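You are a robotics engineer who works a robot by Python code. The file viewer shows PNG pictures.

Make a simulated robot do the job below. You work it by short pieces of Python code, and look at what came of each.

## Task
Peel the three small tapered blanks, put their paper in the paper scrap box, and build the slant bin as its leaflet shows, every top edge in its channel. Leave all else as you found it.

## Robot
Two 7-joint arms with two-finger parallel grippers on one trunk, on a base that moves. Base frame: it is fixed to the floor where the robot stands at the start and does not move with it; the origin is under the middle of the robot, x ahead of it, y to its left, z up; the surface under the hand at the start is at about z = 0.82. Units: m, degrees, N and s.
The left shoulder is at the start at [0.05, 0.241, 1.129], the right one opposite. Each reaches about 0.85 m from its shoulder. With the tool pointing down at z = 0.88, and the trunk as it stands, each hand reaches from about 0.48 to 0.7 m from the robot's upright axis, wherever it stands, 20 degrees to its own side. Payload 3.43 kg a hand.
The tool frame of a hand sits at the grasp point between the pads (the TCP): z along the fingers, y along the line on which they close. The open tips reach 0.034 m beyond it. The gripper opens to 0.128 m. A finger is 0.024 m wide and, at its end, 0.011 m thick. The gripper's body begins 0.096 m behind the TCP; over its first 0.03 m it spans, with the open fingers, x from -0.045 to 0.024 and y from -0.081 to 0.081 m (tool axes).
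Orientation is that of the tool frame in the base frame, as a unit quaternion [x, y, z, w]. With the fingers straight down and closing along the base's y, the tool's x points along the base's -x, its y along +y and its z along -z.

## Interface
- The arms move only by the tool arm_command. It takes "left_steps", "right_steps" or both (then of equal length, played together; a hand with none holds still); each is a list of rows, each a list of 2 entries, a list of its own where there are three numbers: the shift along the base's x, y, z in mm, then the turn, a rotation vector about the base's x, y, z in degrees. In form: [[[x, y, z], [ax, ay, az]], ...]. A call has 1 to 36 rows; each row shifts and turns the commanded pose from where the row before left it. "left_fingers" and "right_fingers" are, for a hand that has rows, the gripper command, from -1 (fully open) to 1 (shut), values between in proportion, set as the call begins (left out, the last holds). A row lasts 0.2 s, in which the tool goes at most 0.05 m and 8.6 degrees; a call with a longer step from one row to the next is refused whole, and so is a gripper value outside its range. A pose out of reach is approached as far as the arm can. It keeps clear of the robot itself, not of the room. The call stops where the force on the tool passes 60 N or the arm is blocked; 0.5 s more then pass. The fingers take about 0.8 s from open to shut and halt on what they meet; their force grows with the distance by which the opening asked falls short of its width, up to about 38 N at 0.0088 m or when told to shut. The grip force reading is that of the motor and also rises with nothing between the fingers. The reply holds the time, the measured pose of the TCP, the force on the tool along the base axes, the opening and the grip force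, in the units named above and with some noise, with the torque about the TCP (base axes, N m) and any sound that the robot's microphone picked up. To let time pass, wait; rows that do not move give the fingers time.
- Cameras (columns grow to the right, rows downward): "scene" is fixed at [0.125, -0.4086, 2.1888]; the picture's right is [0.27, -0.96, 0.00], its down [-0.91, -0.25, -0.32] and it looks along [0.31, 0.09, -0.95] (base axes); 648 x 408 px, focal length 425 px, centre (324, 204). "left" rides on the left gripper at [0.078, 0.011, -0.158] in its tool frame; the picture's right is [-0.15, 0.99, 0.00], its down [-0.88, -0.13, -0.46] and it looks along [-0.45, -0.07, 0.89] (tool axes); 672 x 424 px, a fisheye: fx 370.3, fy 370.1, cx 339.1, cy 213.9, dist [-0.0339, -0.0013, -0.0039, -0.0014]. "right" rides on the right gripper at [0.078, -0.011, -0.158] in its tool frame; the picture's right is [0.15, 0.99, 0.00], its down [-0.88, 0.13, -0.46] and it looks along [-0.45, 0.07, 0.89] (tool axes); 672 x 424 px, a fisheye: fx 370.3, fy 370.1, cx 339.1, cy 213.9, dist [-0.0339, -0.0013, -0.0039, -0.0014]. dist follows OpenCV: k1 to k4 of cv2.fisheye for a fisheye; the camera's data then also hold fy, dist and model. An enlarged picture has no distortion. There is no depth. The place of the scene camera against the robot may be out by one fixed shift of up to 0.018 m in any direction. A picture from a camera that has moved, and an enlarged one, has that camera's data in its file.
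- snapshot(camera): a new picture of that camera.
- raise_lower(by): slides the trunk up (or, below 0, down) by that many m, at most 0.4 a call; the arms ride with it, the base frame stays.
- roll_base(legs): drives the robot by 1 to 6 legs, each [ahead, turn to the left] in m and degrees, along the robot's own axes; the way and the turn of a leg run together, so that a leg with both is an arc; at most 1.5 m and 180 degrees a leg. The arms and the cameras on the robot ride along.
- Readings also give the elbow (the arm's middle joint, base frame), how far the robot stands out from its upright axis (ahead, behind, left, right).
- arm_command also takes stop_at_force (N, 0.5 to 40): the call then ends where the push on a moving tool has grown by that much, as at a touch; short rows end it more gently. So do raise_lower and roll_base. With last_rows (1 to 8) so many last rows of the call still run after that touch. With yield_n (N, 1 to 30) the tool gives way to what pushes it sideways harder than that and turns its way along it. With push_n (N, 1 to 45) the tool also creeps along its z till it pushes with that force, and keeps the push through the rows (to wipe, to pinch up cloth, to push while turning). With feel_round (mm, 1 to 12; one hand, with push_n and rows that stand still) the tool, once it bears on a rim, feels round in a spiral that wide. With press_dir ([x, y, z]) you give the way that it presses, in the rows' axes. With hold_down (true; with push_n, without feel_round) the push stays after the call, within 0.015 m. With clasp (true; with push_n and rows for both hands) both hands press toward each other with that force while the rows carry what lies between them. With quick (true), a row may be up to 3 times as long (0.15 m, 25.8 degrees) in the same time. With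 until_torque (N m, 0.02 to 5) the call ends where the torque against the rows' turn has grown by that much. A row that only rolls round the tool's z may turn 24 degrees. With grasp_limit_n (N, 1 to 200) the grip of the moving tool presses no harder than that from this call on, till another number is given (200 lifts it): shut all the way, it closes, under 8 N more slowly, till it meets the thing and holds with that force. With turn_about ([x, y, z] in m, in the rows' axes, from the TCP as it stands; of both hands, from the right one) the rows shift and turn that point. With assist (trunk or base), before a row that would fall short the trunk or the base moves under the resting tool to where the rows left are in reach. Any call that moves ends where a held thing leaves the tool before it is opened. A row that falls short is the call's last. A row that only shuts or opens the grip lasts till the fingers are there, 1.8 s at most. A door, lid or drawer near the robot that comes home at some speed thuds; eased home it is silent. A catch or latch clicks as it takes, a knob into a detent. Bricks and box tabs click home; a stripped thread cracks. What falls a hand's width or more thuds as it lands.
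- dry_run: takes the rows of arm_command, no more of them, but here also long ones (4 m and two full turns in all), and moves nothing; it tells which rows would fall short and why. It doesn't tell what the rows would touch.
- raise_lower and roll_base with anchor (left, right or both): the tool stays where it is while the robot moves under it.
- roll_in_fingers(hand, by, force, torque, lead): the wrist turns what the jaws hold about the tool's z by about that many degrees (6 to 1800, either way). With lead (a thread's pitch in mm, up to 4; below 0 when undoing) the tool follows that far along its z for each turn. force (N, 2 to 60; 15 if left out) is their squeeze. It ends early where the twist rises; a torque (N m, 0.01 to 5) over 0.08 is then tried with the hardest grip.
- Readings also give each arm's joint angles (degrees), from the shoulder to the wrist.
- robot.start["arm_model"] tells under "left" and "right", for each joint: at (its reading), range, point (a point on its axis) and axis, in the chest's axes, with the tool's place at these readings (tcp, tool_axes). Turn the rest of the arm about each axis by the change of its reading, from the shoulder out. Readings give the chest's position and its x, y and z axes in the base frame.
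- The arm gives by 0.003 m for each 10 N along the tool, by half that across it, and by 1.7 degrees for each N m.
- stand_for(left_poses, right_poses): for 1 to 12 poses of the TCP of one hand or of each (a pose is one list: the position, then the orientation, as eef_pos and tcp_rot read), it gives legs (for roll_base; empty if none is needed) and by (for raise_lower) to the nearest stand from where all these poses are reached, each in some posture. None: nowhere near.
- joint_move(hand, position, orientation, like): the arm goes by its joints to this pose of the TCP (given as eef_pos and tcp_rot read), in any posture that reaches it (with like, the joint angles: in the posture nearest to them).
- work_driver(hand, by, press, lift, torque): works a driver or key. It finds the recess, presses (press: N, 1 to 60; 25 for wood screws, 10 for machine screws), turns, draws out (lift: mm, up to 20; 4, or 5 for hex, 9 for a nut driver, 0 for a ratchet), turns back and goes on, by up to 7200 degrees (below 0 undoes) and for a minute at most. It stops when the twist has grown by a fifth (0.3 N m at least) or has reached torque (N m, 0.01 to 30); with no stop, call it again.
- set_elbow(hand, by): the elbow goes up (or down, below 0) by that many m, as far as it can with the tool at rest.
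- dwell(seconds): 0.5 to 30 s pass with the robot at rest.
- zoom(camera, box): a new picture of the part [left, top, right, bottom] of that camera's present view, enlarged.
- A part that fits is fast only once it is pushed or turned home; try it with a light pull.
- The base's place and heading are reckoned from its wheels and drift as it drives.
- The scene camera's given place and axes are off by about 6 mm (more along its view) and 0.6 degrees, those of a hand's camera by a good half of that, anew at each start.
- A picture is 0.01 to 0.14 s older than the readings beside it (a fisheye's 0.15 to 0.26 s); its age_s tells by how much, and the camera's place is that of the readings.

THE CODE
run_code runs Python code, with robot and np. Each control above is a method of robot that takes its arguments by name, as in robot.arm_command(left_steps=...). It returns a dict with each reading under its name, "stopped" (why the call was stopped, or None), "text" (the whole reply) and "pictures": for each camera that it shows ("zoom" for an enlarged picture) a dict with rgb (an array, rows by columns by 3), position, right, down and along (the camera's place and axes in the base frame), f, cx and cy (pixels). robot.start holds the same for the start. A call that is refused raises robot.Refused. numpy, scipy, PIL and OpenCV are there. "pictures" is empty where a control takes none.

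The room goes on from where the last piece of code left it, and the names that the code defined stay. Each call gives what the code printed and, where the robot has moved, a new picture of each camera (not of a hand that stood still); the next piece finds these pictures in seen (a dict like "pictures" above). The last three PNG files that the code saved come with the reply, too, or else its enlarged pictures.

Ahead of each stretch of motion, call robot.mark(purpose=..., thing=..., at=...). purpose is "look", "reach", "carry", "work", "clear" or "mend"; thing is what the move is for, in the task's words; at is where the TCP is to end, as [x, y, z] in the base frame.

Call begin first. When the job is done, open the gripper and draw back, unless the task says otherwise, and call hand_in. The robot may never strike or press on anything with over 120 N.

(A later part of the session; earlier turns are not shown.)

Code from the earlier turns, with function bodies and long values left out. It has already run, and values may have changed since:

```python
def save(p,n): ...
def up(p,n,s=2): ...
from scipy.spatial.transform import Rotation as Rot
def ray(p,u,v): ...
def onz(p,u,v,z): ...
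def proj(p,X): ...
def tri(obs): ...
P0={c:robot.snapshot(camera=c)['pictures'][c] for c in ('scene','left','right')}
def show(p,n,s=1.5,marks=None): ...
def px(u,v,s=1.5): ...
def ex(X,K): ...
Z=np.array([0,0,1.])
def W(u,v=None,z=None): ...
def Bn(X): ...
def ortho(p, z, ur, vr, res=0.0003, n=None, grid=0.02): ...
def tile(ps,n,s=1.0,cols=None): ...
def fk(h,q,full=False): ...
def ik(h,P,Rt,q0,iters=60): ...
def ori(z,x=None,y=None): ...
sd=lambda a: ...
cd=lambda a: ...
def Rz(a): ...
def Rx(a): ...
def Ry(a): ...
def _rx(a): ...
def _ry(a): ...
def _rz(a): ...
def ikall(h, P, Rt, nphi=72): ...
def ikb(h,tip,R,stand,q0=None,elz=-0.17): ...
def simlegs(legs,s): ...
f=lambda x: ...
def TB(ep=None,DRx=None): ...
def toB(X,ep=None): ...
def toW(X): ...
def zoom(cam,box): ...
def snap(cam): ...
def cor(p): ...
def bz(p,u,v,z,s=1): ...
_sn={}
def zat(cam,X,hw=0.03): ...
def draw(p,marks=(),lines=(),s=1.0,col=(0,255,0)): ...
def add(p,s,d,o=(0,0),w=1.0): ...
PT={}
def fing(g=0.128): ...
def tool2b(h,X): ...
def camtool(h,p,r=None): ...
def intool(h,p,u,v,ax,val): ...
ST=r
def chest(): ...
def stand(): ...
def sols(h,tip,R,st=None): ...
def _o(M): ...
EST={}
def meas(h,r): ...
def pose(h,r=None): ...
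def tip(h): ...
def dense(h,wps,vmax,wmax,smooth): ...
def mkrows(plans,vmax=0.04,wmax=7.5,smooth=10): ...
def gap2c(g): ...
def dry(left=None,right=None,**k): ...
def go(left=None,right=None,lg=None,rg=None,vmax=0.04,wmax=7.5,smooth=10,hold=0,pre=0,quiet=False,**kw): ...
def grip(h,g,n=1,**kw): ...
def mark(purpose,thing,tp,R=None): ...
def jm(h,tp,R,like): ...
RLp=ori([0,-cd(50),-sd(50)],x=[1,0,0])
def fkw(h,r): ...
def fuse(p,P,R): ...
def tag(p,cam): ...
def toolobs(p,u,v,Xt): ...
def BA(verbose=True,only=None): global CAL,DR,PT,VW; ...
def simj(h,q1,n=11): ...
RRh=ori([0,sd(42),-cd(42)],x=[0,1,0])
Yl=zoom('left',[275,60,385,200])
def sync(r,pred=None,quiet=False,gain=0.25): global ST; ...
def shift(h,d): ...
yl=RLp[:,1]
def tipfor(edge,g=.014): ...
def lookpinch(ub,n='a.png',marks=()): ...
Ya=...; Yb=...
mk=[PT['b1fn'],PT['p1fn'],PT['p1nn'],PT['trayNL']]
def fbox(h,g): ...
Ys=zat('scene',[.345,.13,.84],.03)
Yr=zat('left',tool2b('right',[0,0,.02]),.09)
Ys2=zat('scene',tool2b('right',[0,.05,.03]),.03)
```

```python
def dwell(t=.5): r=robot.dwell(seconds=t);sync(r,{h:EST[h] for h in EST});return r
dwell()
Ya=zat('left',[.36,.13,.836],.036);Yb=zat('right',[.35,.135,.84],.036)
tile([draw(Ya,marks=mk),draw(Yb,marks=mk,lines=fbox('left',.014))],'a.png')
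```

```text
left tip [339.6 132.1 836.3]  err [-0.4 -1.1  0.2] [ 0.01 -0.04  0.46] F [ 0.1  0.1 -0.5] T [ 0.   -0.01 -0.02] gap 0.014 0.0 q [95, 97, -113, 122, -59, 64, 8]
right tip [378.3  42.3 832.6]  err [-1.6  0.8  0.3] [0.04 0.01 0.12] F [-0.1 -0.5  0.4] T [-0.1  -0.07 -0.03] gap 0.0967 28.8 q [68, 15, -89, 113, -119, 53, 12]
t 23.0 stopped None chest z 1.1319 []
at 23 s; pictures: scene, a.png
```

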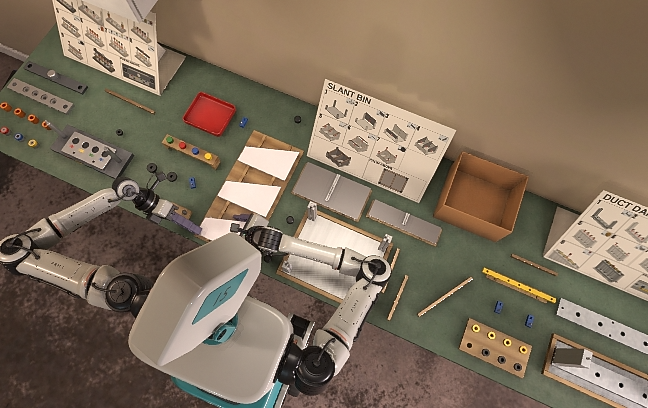

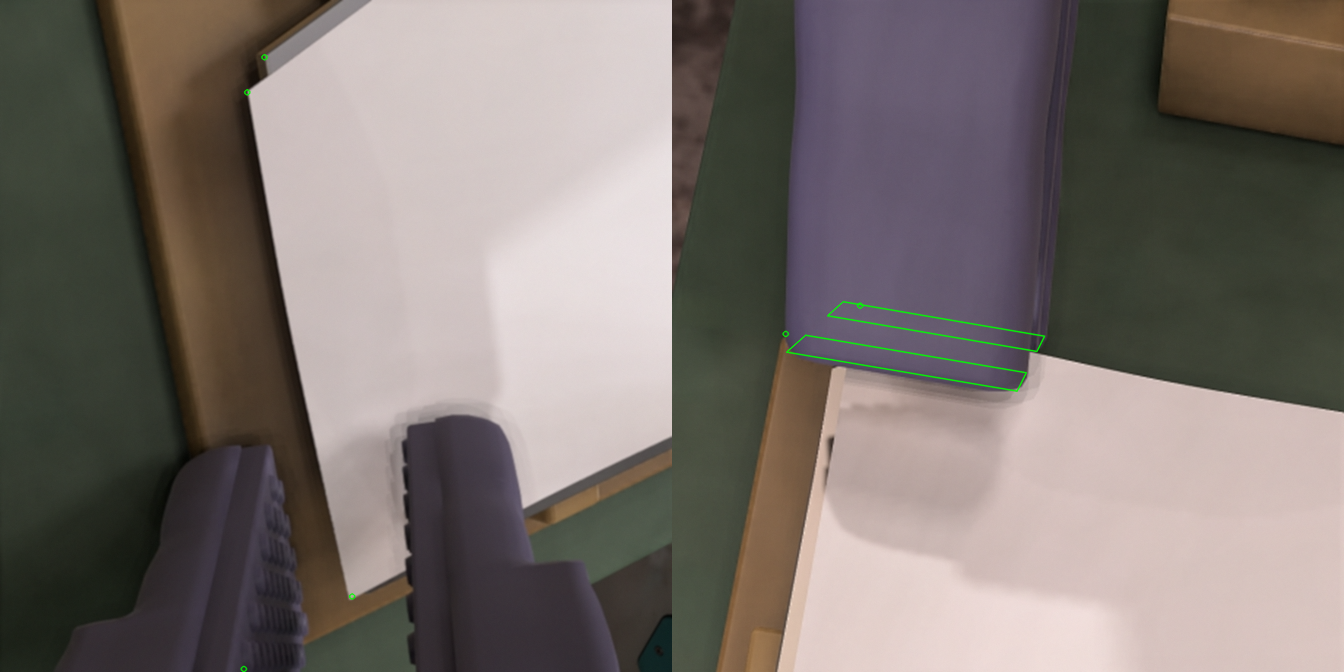

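```python
shift('right',[0,-.4,0])
mark('work','paper of the first tapered blank',tipfor([.340,.1305,.8372]),RLp)
r=go(left=[(tipfor([.3396,.1324,.8318]),RLp),(tipfor([.3396,.1323,.8350]),RLp),(tipfor([.3396,.1305,.8372]),RLp)],vmax=.002,smooth=4,hold=2)
Ya,Yb=lookpinch(.33,marks=mk)
```

```text
left tip [339.5 125.1 842. ]  err [-0.6  0.1  1.1] [-0.13  0.01  0.31] F [-0.2 -0.   0.5] T [0.01 0.   0.04] gap 0.014 0.0 q [95, 97, -112, 123, -59, 64, 10]
t 24.9 stopped None chest z 1.1319 []
at 25 s; pictures: scene, left, a.png
```

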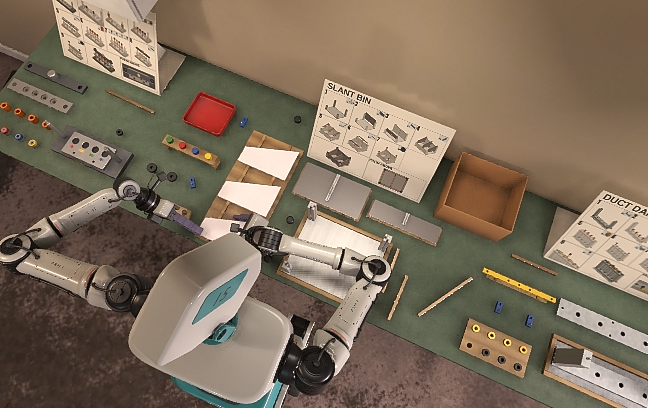

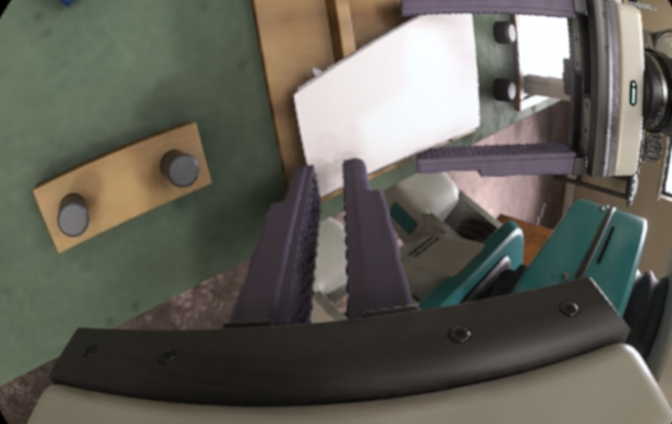

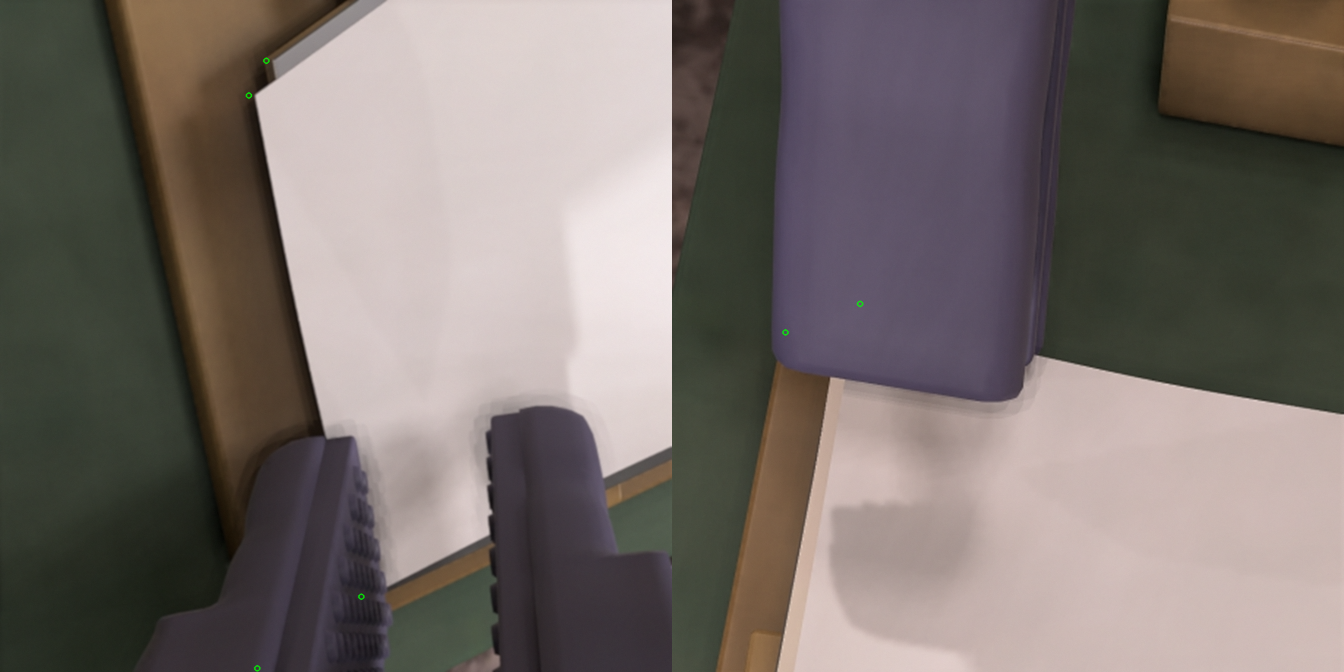

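```python
Y1=zat('left',[.345,.132,.837],.018);Y2=zat('right',[.35,.132,.838],.018);Y3=zat('scene',[.342,.13,.84],.02)
tile([draw(Y1),draw(Y2)],'a.png');tile([draw(Y3)],'b.png')
```

```text
at 25 s; pictures: a.png, b.png
```

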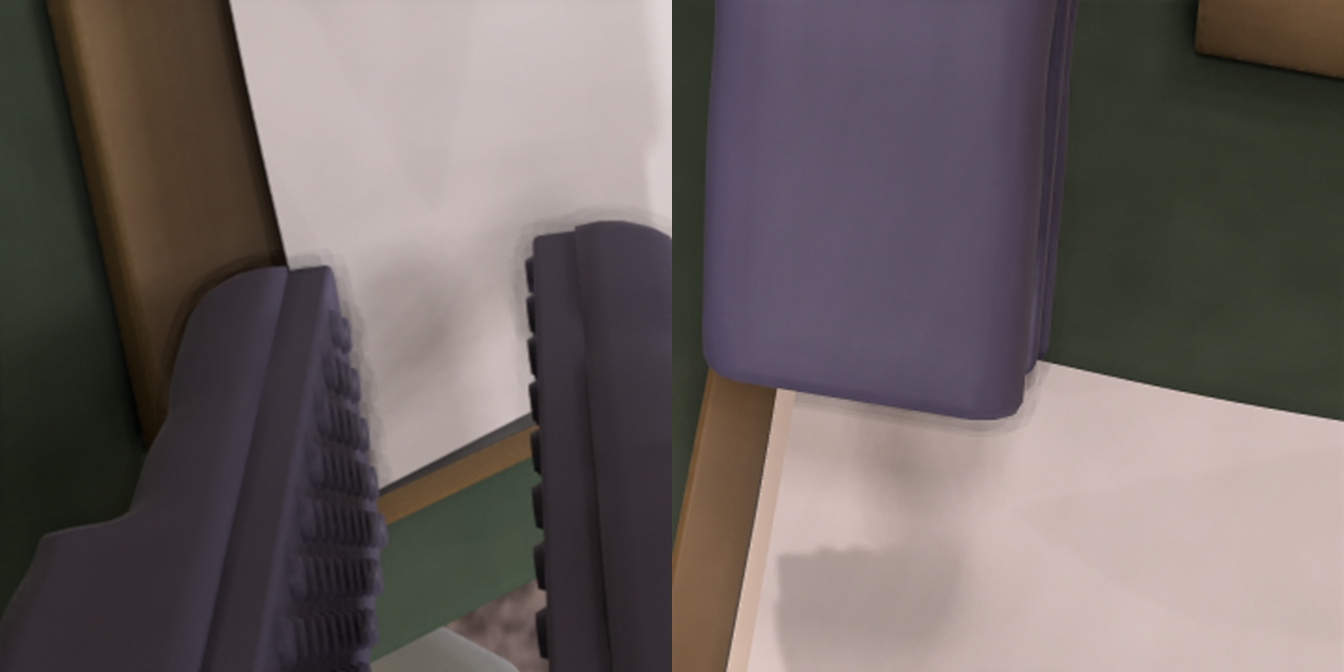

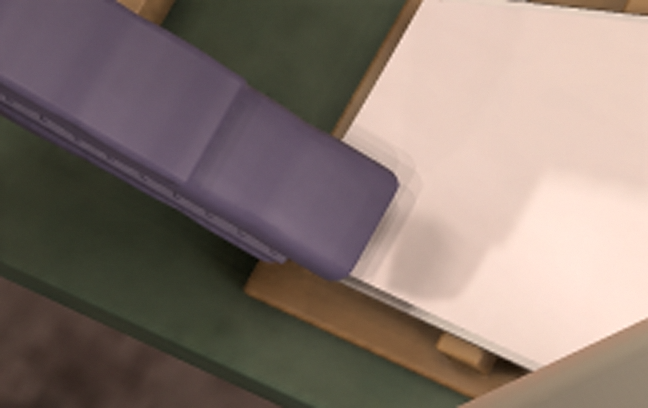

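```python
shift('left',[0,.3,-.3])
mark('reach','paper of the first tapered blank',[.3396,.1325,.8345],RLp)
r=go(left=[([.3396,.1325,.8345],RLp)],vmax=.005,smooth=4,hold=1)
mark('work','paper of the first tapered blank',[.3396,.1325,.8345],RLp)
r=grip('left',0,n=3)
Y1=zat('left',[.35,.132,.837],.025);Y2=zat('right',[.35,.132,.838],.025)
tile([draw(Y1),draw(Y2)],'a.png')
```

```text
left tip [339.5 132.7 834.5]  err [-1.   0.3  0.4] [ 0.36 -0.25  0.28] F [-0.6 -0.2  0.4] T [-0.01  0.02  0.01] gap 0.014 0.1 q [94, 97, -112, 122, -59, 64, 8]
t 26.0 stopped None chest z 1.1319 []
left tip [339.5 132.7 834.5]  err [-0.3 -1.5  3.4] [-0.36 -0.23  0.02] F [-0.  -0.4  3. ] T [-0.22 -0.05 -0.01] gap 0.0029 38.5 q [94, 97, -112, 122, -59, 64, 8]
t 27.1 stopped None chest z 1.1319 []
at 27 s; pictures: scene, left, a.png
```

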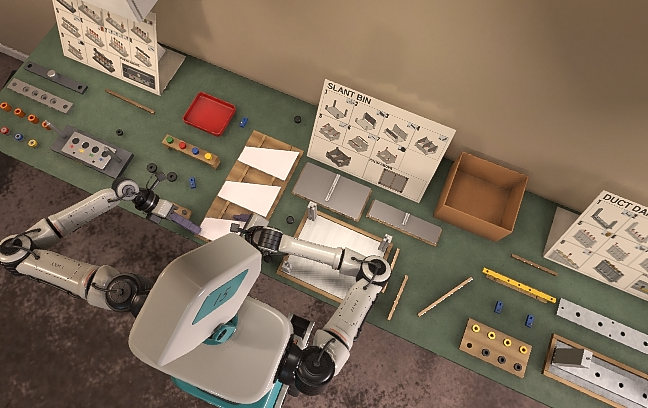

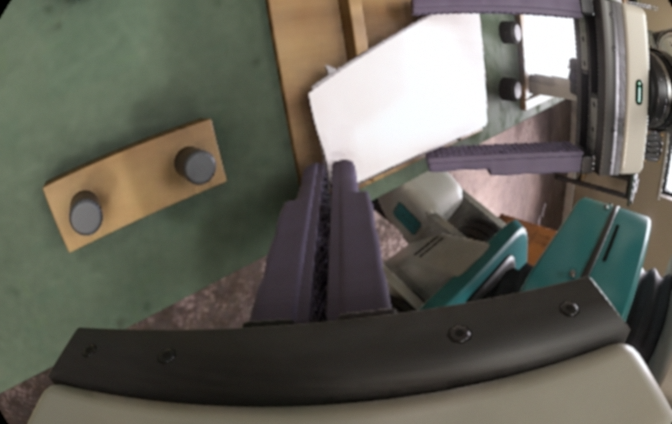

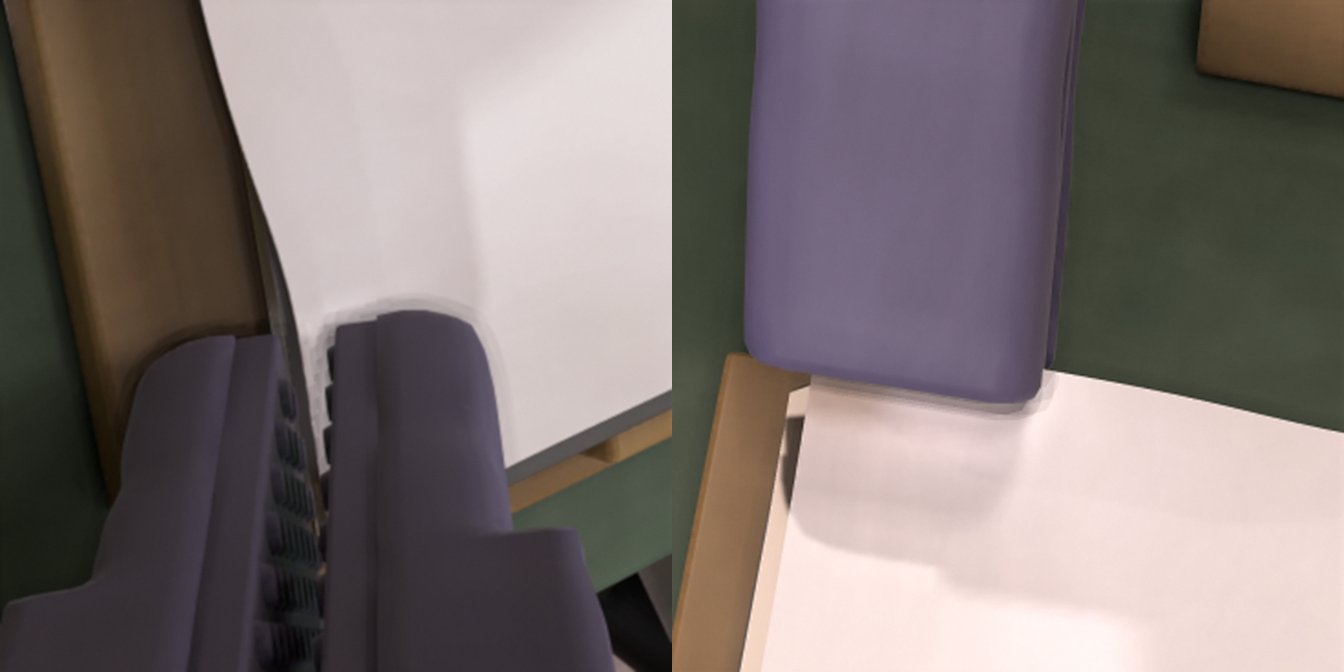

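```python
mark('work','paper of the first tapered blank',[.3396,.128,.850],RLp)
r=go(left=[([.3396,.128,.850],RLp)],vmax=.004,smooth=4,hold=2)
Y1=zat('left',[.35,.122,.84],.04);Y2=zat('right',[.355,.122,.84],.04)
tile([draw(Y1),draw(Y2)],'a.png')
```

```text
left tip [339.7 127.7 850. ]  err [ 0.1 -1.6  0.3] [ 0.2  -0.18  0.19] F [ 0.7 -2.4 -0.6] T [-0.03  0.02 -0.02] gap 0.0017 38.1 q [95, 98, -110, 124, -59, 65, 11]
right tip [378.3  41.9 832.6]  err [-1.   1.9 -0.2] [ 0.34 -0.05  0.03] F [-0.6  2.4  0.1] T [ 0.06  0.02 -0.01] gap 0.0967 28.5 q [68, 15, -89, 113, -119, 52, 12]
t 28.6 stopped None chest z 1.1319 []
at 29 s; pictures: scene, left, a.png
```

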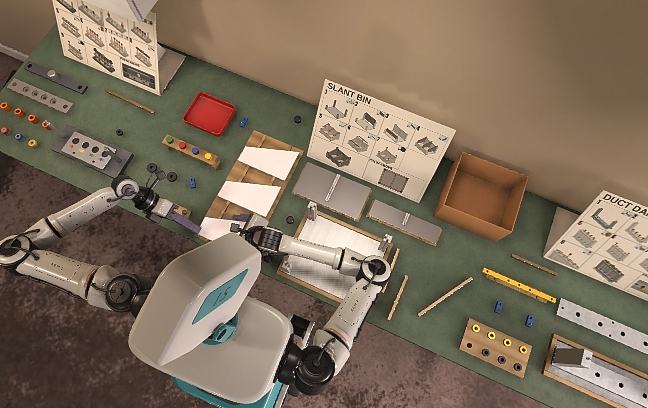

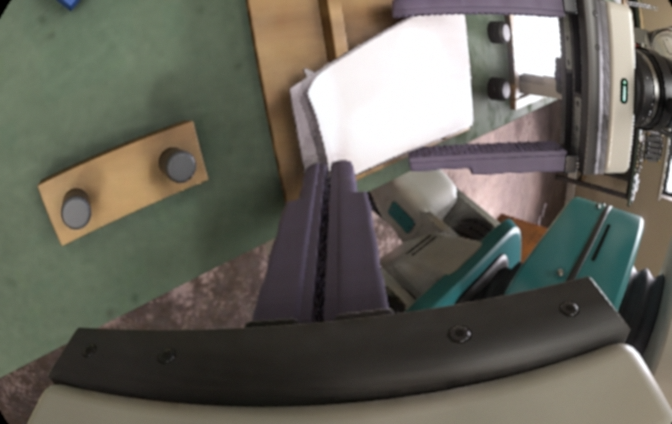

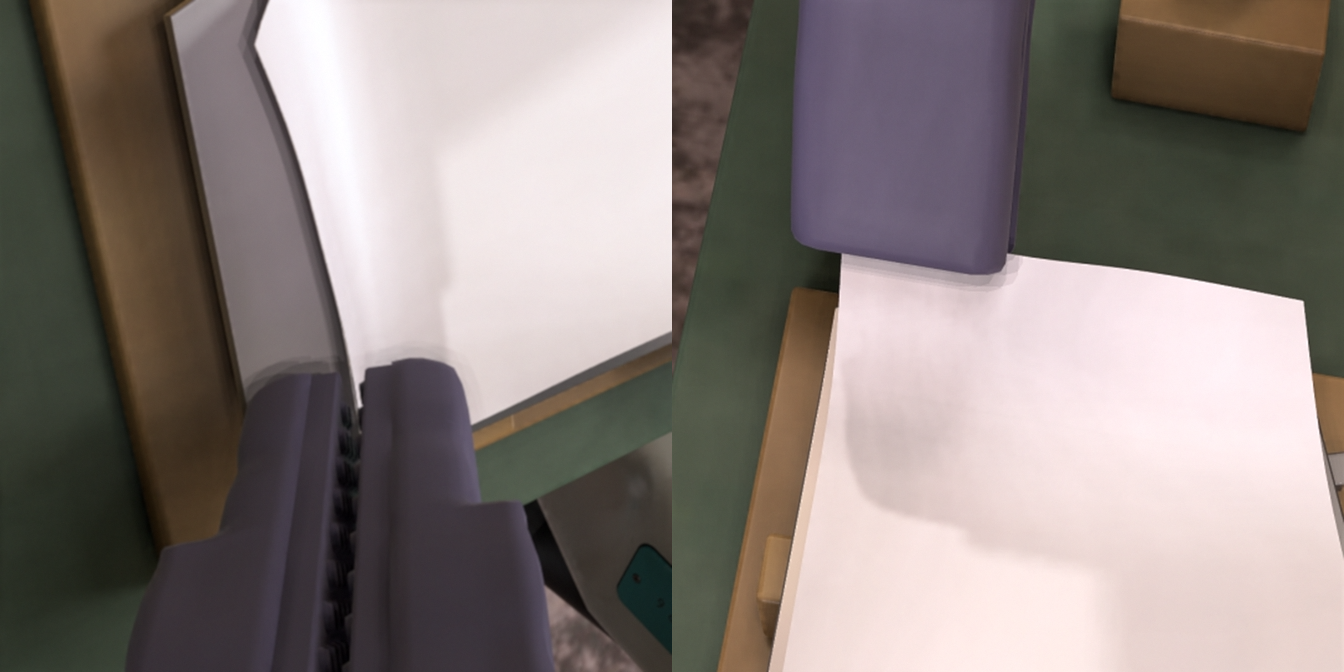

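```python
mark('work','paper of the first tapered blank',[.365,.045,1.02],RLp)
r=go(left=[([.342,.105,.875],RLp),([.352,.070,.940],RLp)],vmax=.012,smooth=6,hold=1)
```

```text
left tip [351.8  69.9 940.1]  err [-0.4 -0.3  0.6] [ 0.06  0.19 -0.1 ] F [ 0.1 -0.5 -0.9] T [0.02 0.04 0.03] gap 0.0017 38.0 q [101, 91, -98, 130, -54, 70, 31]
t 31.1 stopped None chest z 1.1319 []
at 31 s; pictures: scene, left
```

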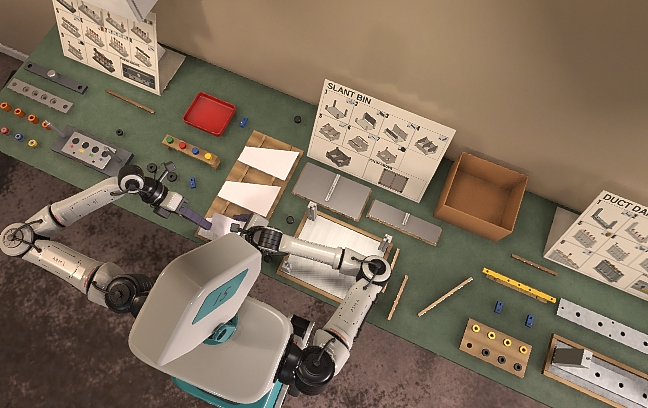

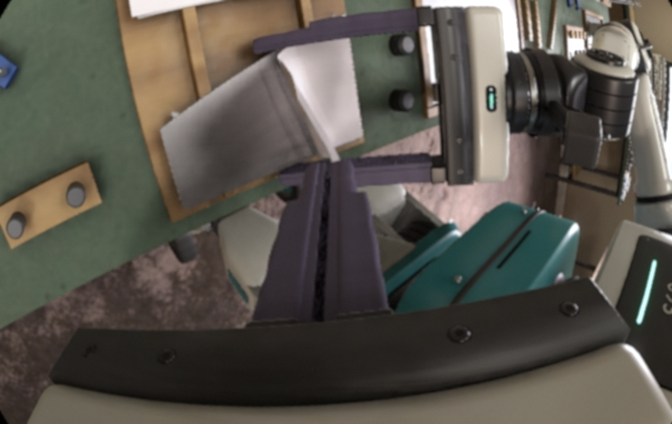

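```python
r=go(left=[([.368,.047,1.005],RLp),([.385,.060,1.05],RLp),([.41,.085,1.085],Rz(15)@RLp)],vmax=.018,smooth=8,hold=1)
```

```text
left tip [ 410.1   85.2 1085.3]  err [0.4 0.8 1.1] [ 0.01 -0.07 -0.26] F [-0.4 -0.4  0.4] T [-0.01 -0.04 -0.05] gap 0.0017 37.9 q [112, 83, -82, 118, -48, 82, 55]
t 33.8 stopped None chest z 1.1386 []
at 34 s; pictures: scene, left
```

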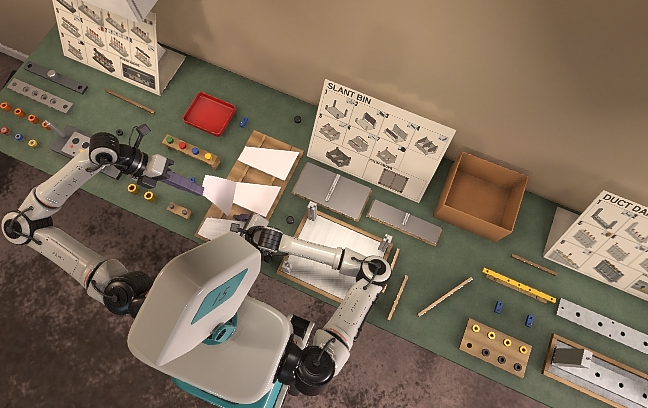

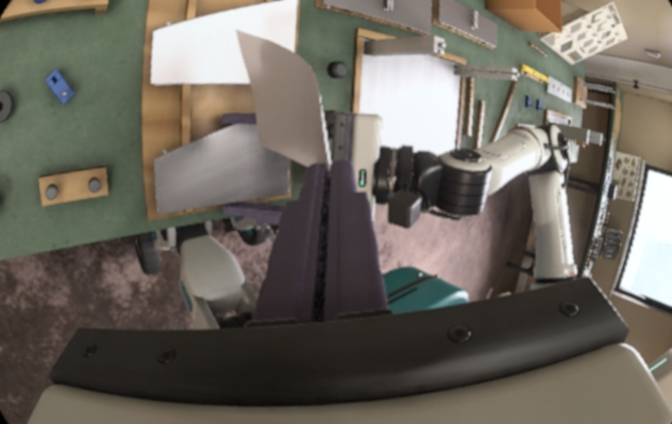

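```python
Y1=zoom('left',[210,10,400,200]);Y2=zoom('scene',[180,160,270,245]);Y3=snap('right')
tile([Y1,Y2],'a.png');tile([Y3],'b.png')
```

```text
at 34 s; pictures: a.png, b.png
```

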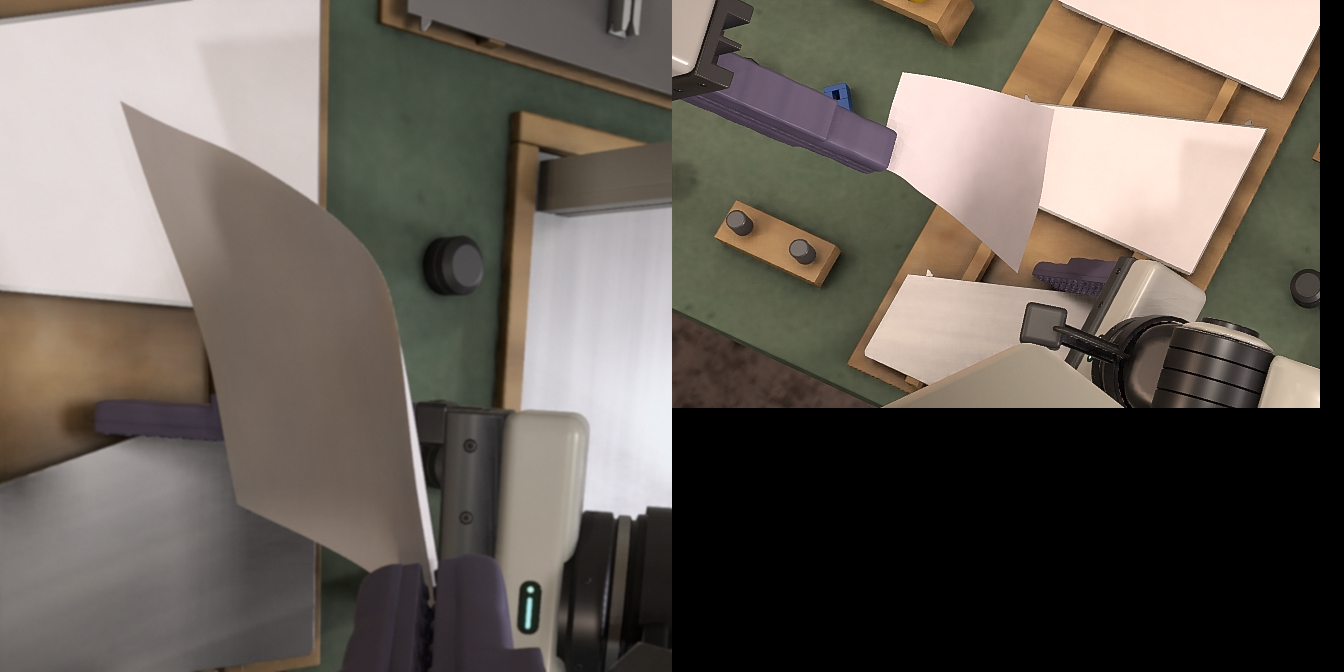

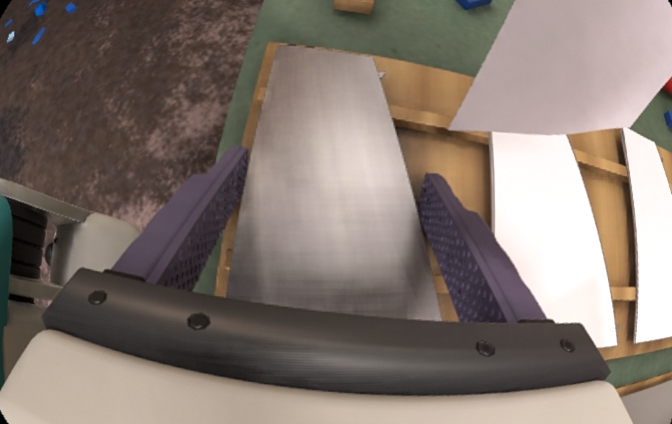

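```python
X1,e=tri([(cor(Y1),238,503),(cor(Y2),346,272),(cor(Y3),449,130)]);print(X1,e)
X2,e=tri([(cor(Y1),121,101),(cor(Y3),633,128)]);print(X2,e)
P,R=pose('left');print(tip('left'),R.T@(X1-tip('left')),R.T@(X2-tip('left')))
# near (straight) edge: scene samples against the left camera's edge line
from scipy.optimize import minimize_scalar
for sp in [(915-672,187),(950-672,207),(985-672,238)]:
    o,d=ray(cor(Y2),*sp)
    def f(t):
        uv=proj(cor(Y1),o+d*t)[0];a=np.array([238,503.]);b=np.array([372,568.]);n=np.array([-(b-a)[1],(b-a)[0]]);return ((uv-a)@n/np.linalg.norm(n))**2
    t=minimize_scalar(f,bounds=(1.1,1.45),method='bounded').x;X=o+d*t;print(X,proj(cor(Y1),X),R.T@(X-tip('left')))
tile([np.zeros((8,8,3),np.uint8)],'a.png')
```

```text
[0.4102 0.0354 0.918 ] [0.8, 0.9, 0.6]
[0.5216 0.0678 0.915 ] [1.6, 1.6]
[0.4101 0.0852 1.0853] [-0.0127 -0.0706  0.1591] [ 0.1033 -0.0747  0.1597]
[0.401  0.0583 1.0871] [[547.7801 653.2671]] [-0.0157  0.0193  0.0138]
[0.4177 0.0707 0.9897] [[251.5585 509.5768]] [ 0.0036 -0.0492  0.0834]
[0.4196 0.0611 0.9332] [[185.5879 477.5759]] [ 0.0029 -0.0781  0.133 ]
at 34 s; pictures: a.png
```

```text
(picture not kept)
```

```python
RLh=Rz(45)@RLp; tLh=np.array([.575,-.045,1.125])
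xl=RLh[:,0]; fl=np.array([sd(45),-cd(45),0])
RRt=ori(xl*cd(32)-Z*sd(32),x=Z)
tRt=tLh+xl*.020+fl*.026-Z*.060
wl=[([.50,.07,1.11],Rz(28)@RLp),(tLh,RLh),(tLh+[0,0,1e-4],RLh,1e-5)]
wr=[([.379,.025,.875],RRh),([.40,-.07,.98],RRh),(tRt-.09*RRt[:,2],RRt),(tRt,RRt,.025)]
dry(left=wl,right=wr)
RBx=ori([cd(45)*cd(10),-cd(45)*sd(10),-sd(45)],x=Z)
for t in ([.60,-.40,1.12],[.775,-.60,1.10],[.785,-.61,.96],[.785,-.69,.905]):
    s=sols('right',t,RBx);print(t,s[np.argmax(s[:,10])].round(2))
print(sols('right',tRt,RRt)[::2].round(1))
```

```text
18 rows: every row is in reach
[0.6, -0.4, 1.12] [ 135.45   56.6  -107.08  120.87 -101.67   84.13   74.98    0.19   -0.49    0.13   23.13]
[0.775, -0.6, 1.1] [ 105.55   57.86  -85.14   71.39 -107.92   69.28   27.32    0.22   -0.49    0.05   45.72]
[0.785, -0.61, 0.96] [  95.16   61.25  -95.53   74.77 -111.31   50.35   35.05    0.22   -0.5     0.01   51.47]
[0.785, -0.69, 0.905] [  81.48   62.4   -84.61   61.24 -104.57   42.45   17.28    0.21   -0.51   -0.02   59.24]
[[ 141.2   13.8 -134.3  112.3   42.5  -17.7  -75.6    0.3   -0.3    0.2   12.7]
 [  43.9  -15.3  -20.7  112.3 -163.4  100.    -2.8    0.3   -0.2   -0.2    0.6]
 [  51.1   -0.6  -31.3  112.3 -150.7   93.4   12.8    0.3   -0.2   -0.2   13.3]
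 [  61.1   12.4  -43.9  112.3 -140.2   83.8   26.6    0.3   -0.3   -0.1   23.8]
 [  74.6   22.5  -59.5  112.3 -131.9   72.1   39.     0.3   -0.3   -0.1   31.7]
 [  91.5   28.4  -78.5  112.3 -126.    58.9   50.6    0.3   -0.4    0.    31.7]
 [ 110.1   28.8  -99.   112.3 -122.6   45.    62.6    0.3   -0.4    0.1   31.7]
 [ 127.3   23.5 -118.3  112.3 -123.7   30.8   77.6    0.3   -0.3    0.2   28.7]
 [ 141.2   13.8 -134.3  112.3 -137.5   17.7  104.4    0.3   -0.3    0.2   12.7]]
at 34 s; pictures: scene
```

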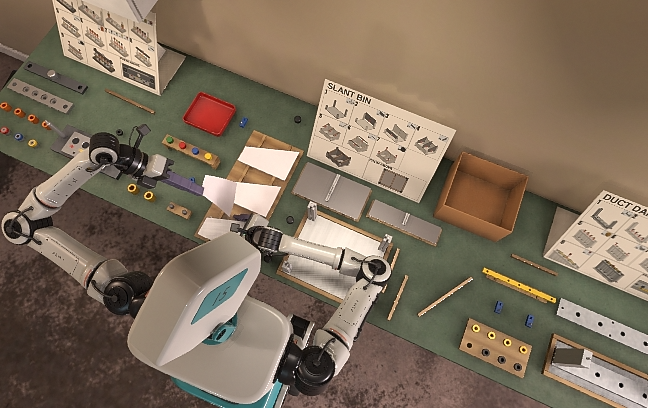

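```python
mark('clear','first tapered blank',[.379,.025,.875],RRh)
r=grip('right',.110,grasp_limit_n=200)
mark('reach','paper of the first tapered blank',tRt,RRt)
r=go(left=wl,right=wr,hold=1)
```

```text
right tip [378.3  41.9 832.6]  err [-0.5  0.6 -0.6] [-0.01  0.    0.03] F [ 0.  -0.   0.4] T [-0.03  0.02  0.01] gap 0.1101 0.0 q [68, 15, -89, 113, -120, 52, 12]
t 34.9 stopped None chest z 1.1386 []
left tip [ 575.1  -44.9 1125.5]  err [0.4 0.7 1.6] [-0.17 -0.04 -0.1 ] F [-1.2  0.  -0.5] T [ 0.02 -0.01 -0.08] gap 0.0017 38.1 q [118, 46, -88, 104, -74, 67, 104]
right tip [ 607.4  -48.9 1064.9]  err [ 0.   1.2 -0. ] [0.14 0.49 0.04] F [1.1 0.4 0.7] T [ 0.   -0.02  0.01] gap 0.1101 0.1 q [87, 27, -72, 111, -126, 64, 47]
t 38.9 stopped None chest z 1.1298 []
at 39 s; pictures: scene, right, left
```

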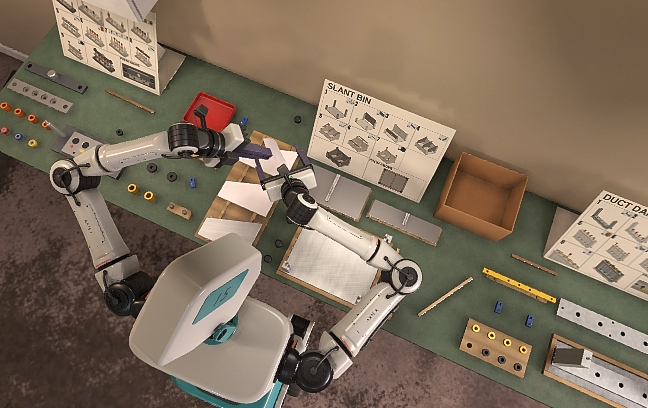

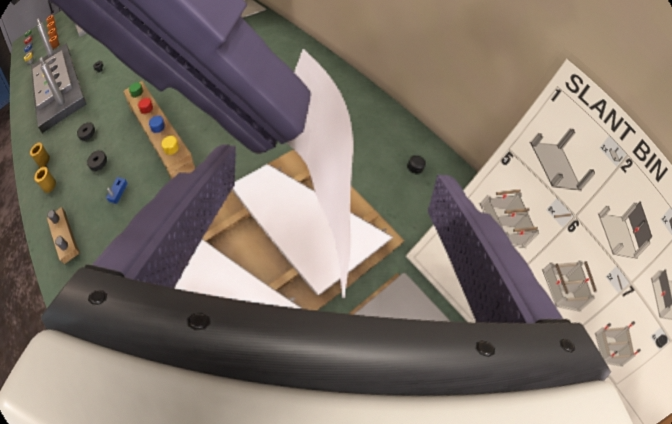

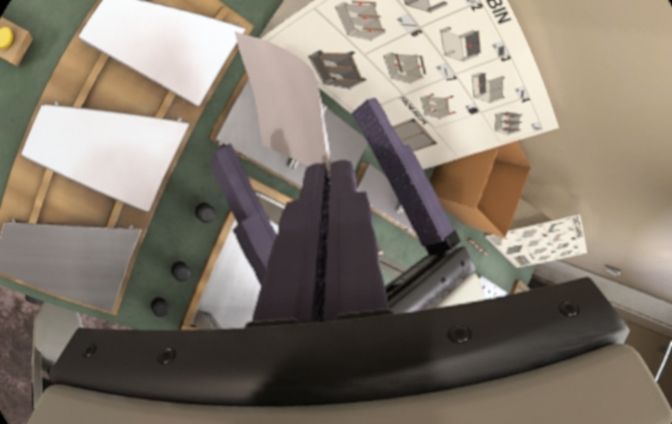

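```python
r=grip('right',0)
tile([zoom('right',[230,30,430,300]),zoom('left',[210,10,400,200])],'a.png',s=.75)
```

```text
right tip [ 607.4  -48.9 1064.9]  err [-0.5  0.1  0.4] [0.13 0.16 0.05] F [-0.3  0.2  0.4] T [ 0.02 -0.05  0.02] gap 0.0018 38.0 q [87, 27, -72, 112, -126, 64, 47]
t 40.5 stopped None chest z 1.1298 []
at 41 s; pictures: scene, right, a.png
```

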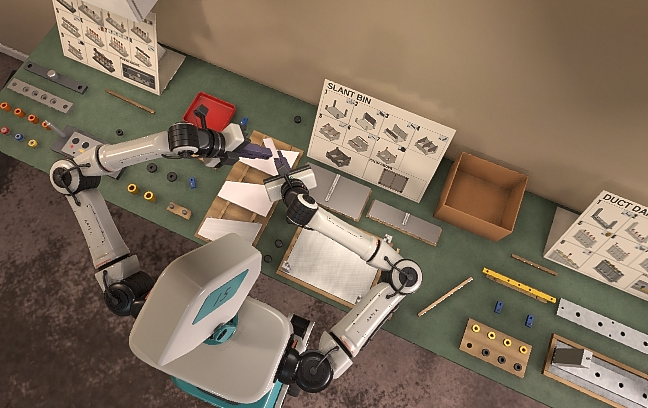

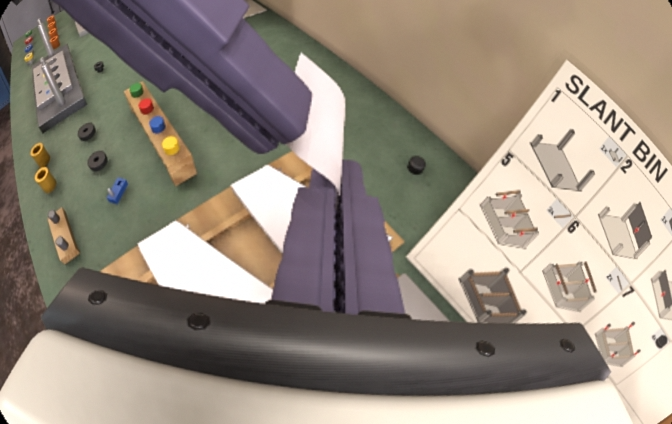

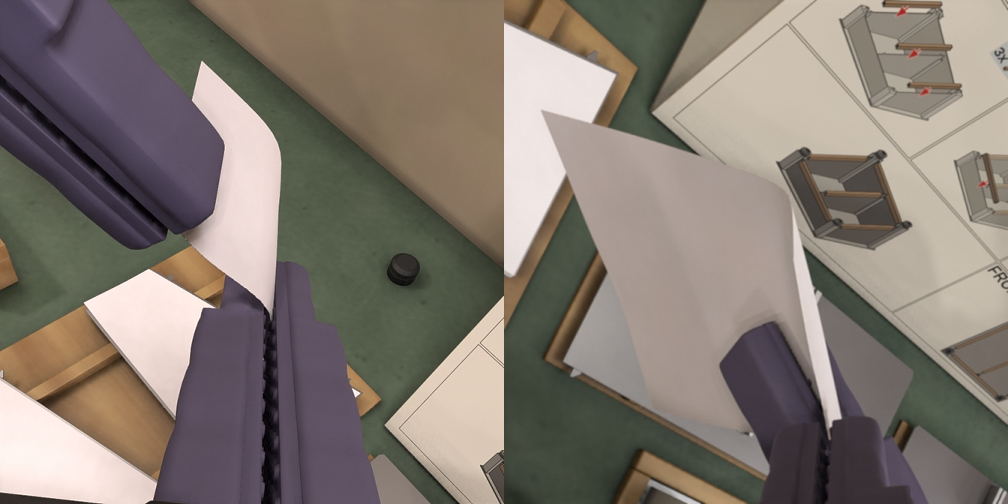

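```python
mark('clear','paper of the first tapered blank',tLh,RLh)
r=grip('left',.014)
UB=[.3300,.4728,.6156]
def prepinch(i): return [([UB[i]+.035,.10,1.02],Rz(15)@RLp),([UB[i]+.0096,.160,.90],RLp),([UB[i]+.0096,.146,.8505],RLp,.02)]
RB1=ori([cd(40)*cd(5),-cd(40)*sd(5),-sd(40)],x=Z)
wr2=[([.615,-.20,1.115],ori([cd(34)*cd(25),cd(34)*sd(25),-sd(34)],x=Z)),([.69,-.48,1.12],RB1),([.775,-.615,1.095],RB1)]
mark('carry','paper of the first tapered blank',[.785,-.69,.905],RBx)
r=go(left=prepinch(1),right=wr2,hold=1)
```

```text
left tip [ 575.1  -44.9 1125.5]  err [0.5 0.2 0.7] [-0.14  0.   -0.16] F [ 0.4 -0.3 -1.1] T [ 0.01 -0.04  0.  ] gap 0.0136 0.0 q [118, 46, -88, 104, -74, 67, 104]
t 41.7 stopped None chest z 1.1298 []
left tip [482.4 145.8 850.4]  err [-0.2 -1.  -0.3] [0.07 0.09 0.39] F [-0.  -0.5  0.4] T [-0.01 -0.    0.03] gap 0.0136 0.0 q [81, 73, -92, 93, -53, 70, 7]
right tip [ 774.9 -615.1 1095.2]  err [-0.5 -0.2  0.8] [-0.02 -0.18 -0.  ] F [ 0.3 -1.1 -0.7] T [0.02 0.04 0.04] gap 0.0018 37.5 q [91, 62, -64, 74, -113, 68, 19]
t 45.7 stopped None chest z 1.1312 []
at 46 s; pictures: scene, right, left
```

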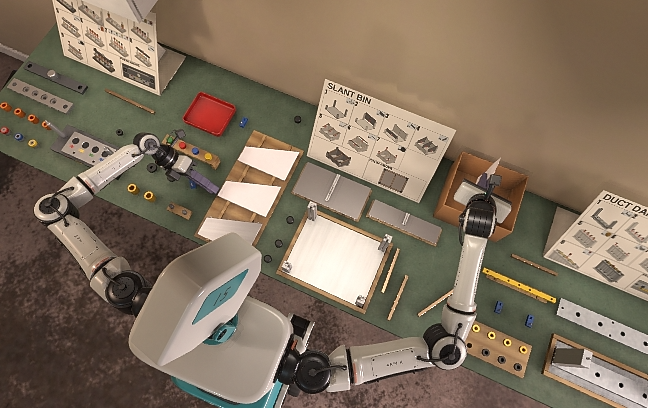

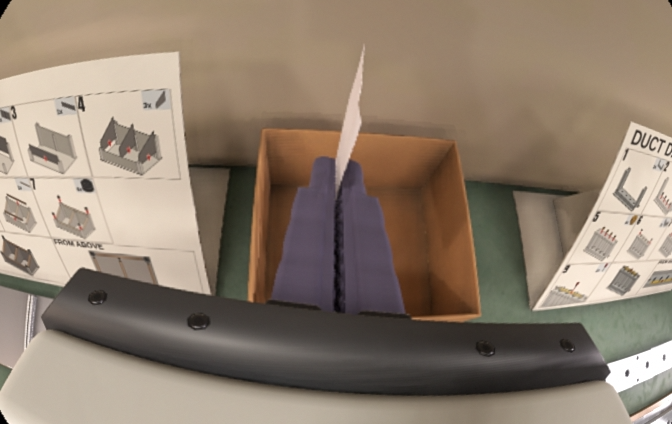

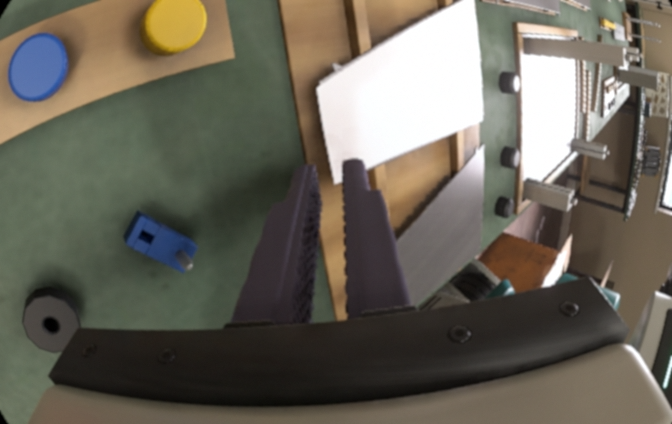

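```python
pr=snap('right');S=tag(P0['scene'],'scene')
for a,b in [((263,129),(463,152)),((456,141),(528.5,176.5)),((481,316),(512.5,232))]: print(tri([(cor(pr),*a),(cor(S),*b)]))
Ys=zoom('scene',[440,140,540,230]);tile([Ys],'a.png')
```

```text
(array([ 0.9068, -0.5519,  0.9517]), [0.3, 0.3])
(array([ 0.9101, -0.7664,  0.9544]), [0.4, 0.4])
(array([ 0.7147, -0.7711,  0.9546]), [0.7, 0.7])
at 46 s; pictures: a.png
```

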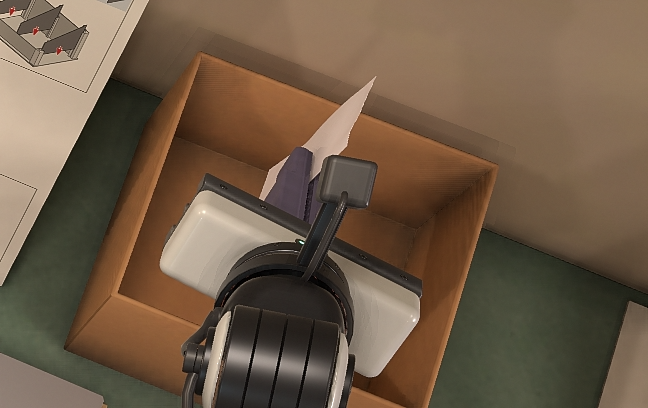

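```python
RB2=ori([cd(45),0,-sd(45)],x=Z)
wbox=[([.812,-.608,1.06],RB2),([.812,-.610,.965],RB2),([.812,-.655,.925],RB2),([.812,-.690,.912],RB2)]
r=go(right=wbox,vmax=.028,smooth=8)
mark('clear','paper of the first tapered blank',[.75,-.66,1.05],RB2)
r=grip('right',.07,n=2)
r=go(right=[([.79,-.685,.98],RB2),([.745,-.63,1.04],RB2)],hold=1)
tile([zoom('right',[200,60,470,330]),zoom('scene',[440,140,540,230])],'a.png')
```

```text
right tip [ 812.  -689.9  911.9]  err [-0.1  0.3 -0.4] [ 0.05 -0.15 -0.16] F [1.1 0.5 0.4] T [0.04 0.03 0.02] gap 0.0018 38.1 q [75, 54, -62, 44, -98, 50, -13]
t 48.3 stopped None chest z 1.1312 []
right tip [ 812.  -689.9  911.9]  err [ 0.   0.5 -0.1] [ 0.03 -0.08 -0.11] F [0.1 0.3 0.2] T [-0.02  0.02  0.  ] gap 0.0702 0.0 q [75, 54, -62, 44, -98, 50, -13]
t 49.8 stopped None chest z 1.1312 []
right tip [ 745.2 -630.  1040.1]  err [0.5 0.4 0.1] [-0.03 -0.19 -0.22] F [ 0.3  0.4 -0.1] T [0.05 0.02 0.02] gap 0.0702 0.1 q [84, 67, -62, 77, -106, 67, 11]
t 51.5 stopped None chest z 1.1312 []
at 52 s; pictures: scene, right, a.png
```

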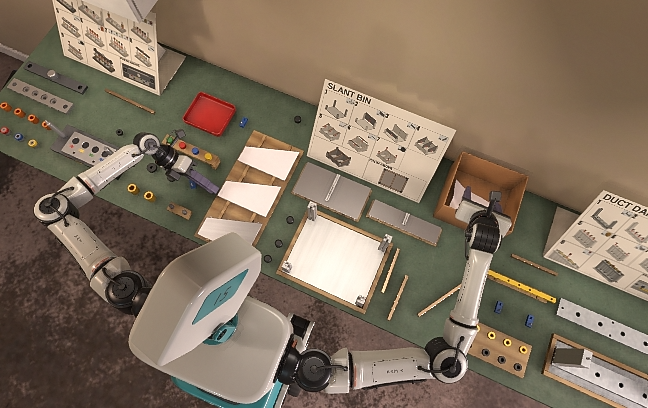

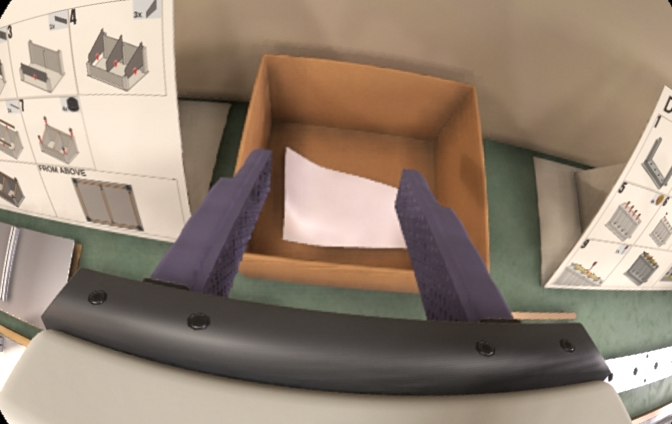

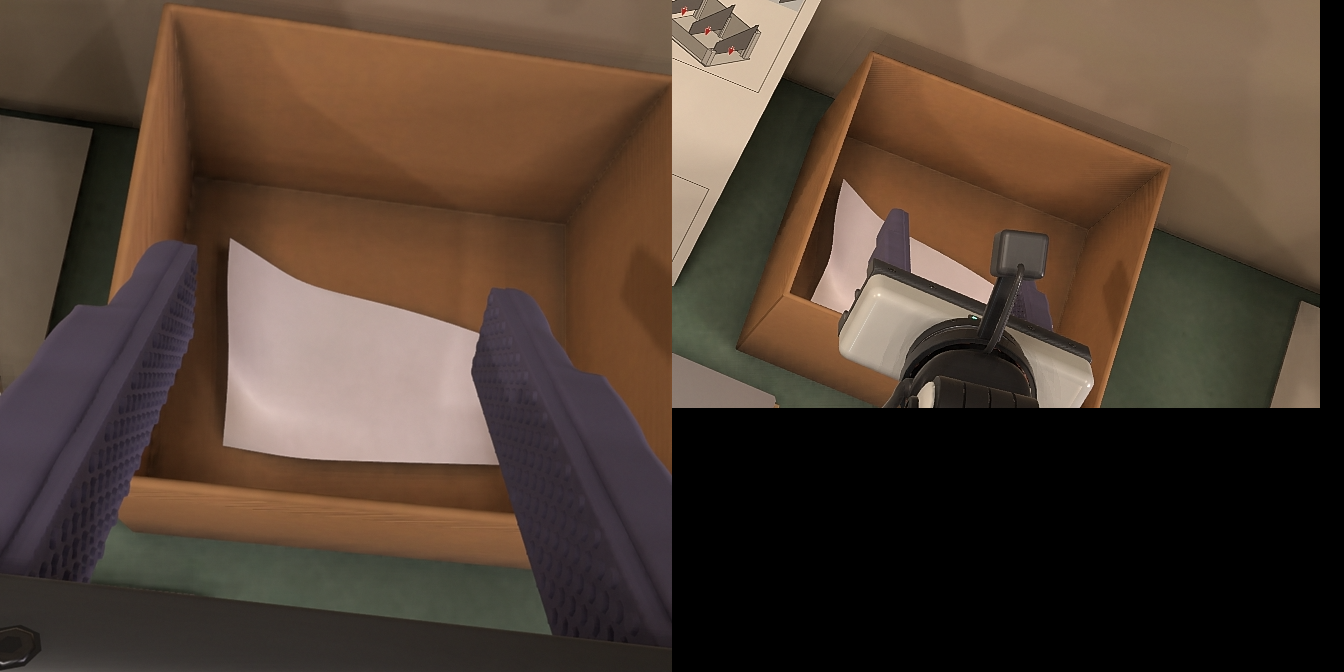

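```python
RRh2=ori([0,sd(38),-cd(38)],x=[0,1,0])
def tohold(i,R): return [([.66,-.40,1.07],ori([sd(30),sd(20),-cd(36)],x=[1,1,0])),([UB[i]+.05,-.08,1.03],R),([UB[i]+.0483,.020,.905],R),([UB[i]+.0483,.042,.8322],R,.022)]
mark('reach','second tapered blank',[UB[1]+.0483,.042,.8322],RRh2)
r=go(right=tohold(1,RRh2)[:-1]+[([UB[1]+.0483,.033,.862],RRh2,.025)],rg=.110,hold=1)
def blankmarks(i):
    d=np.array([UB[i]-UB[0],0,0]);return [PT[k]+d for k in ('b1fn','p1fn','p1nn','pip1n')]
Ya,Yb=lookpinch(UB[1],marks=blankmarks(1));print(ST['right_elbow'])
```

```text
right tip [520.8  33.  861.8]  err [-0.8  0.1 -0.5] [-0.19  0.12  0.13] F [-0.8 -0.8  0.4] T [ 0.02 -0.02  0.04] gap 0.1099 0.1 q [73, 11, -79, 85, -96, 60, -18]
t 56.9 stopped None chest z 1.1325 []
[0.3484, -0.4813, 1.0459]
at 57 s; pictures: scene, right, a.png
```

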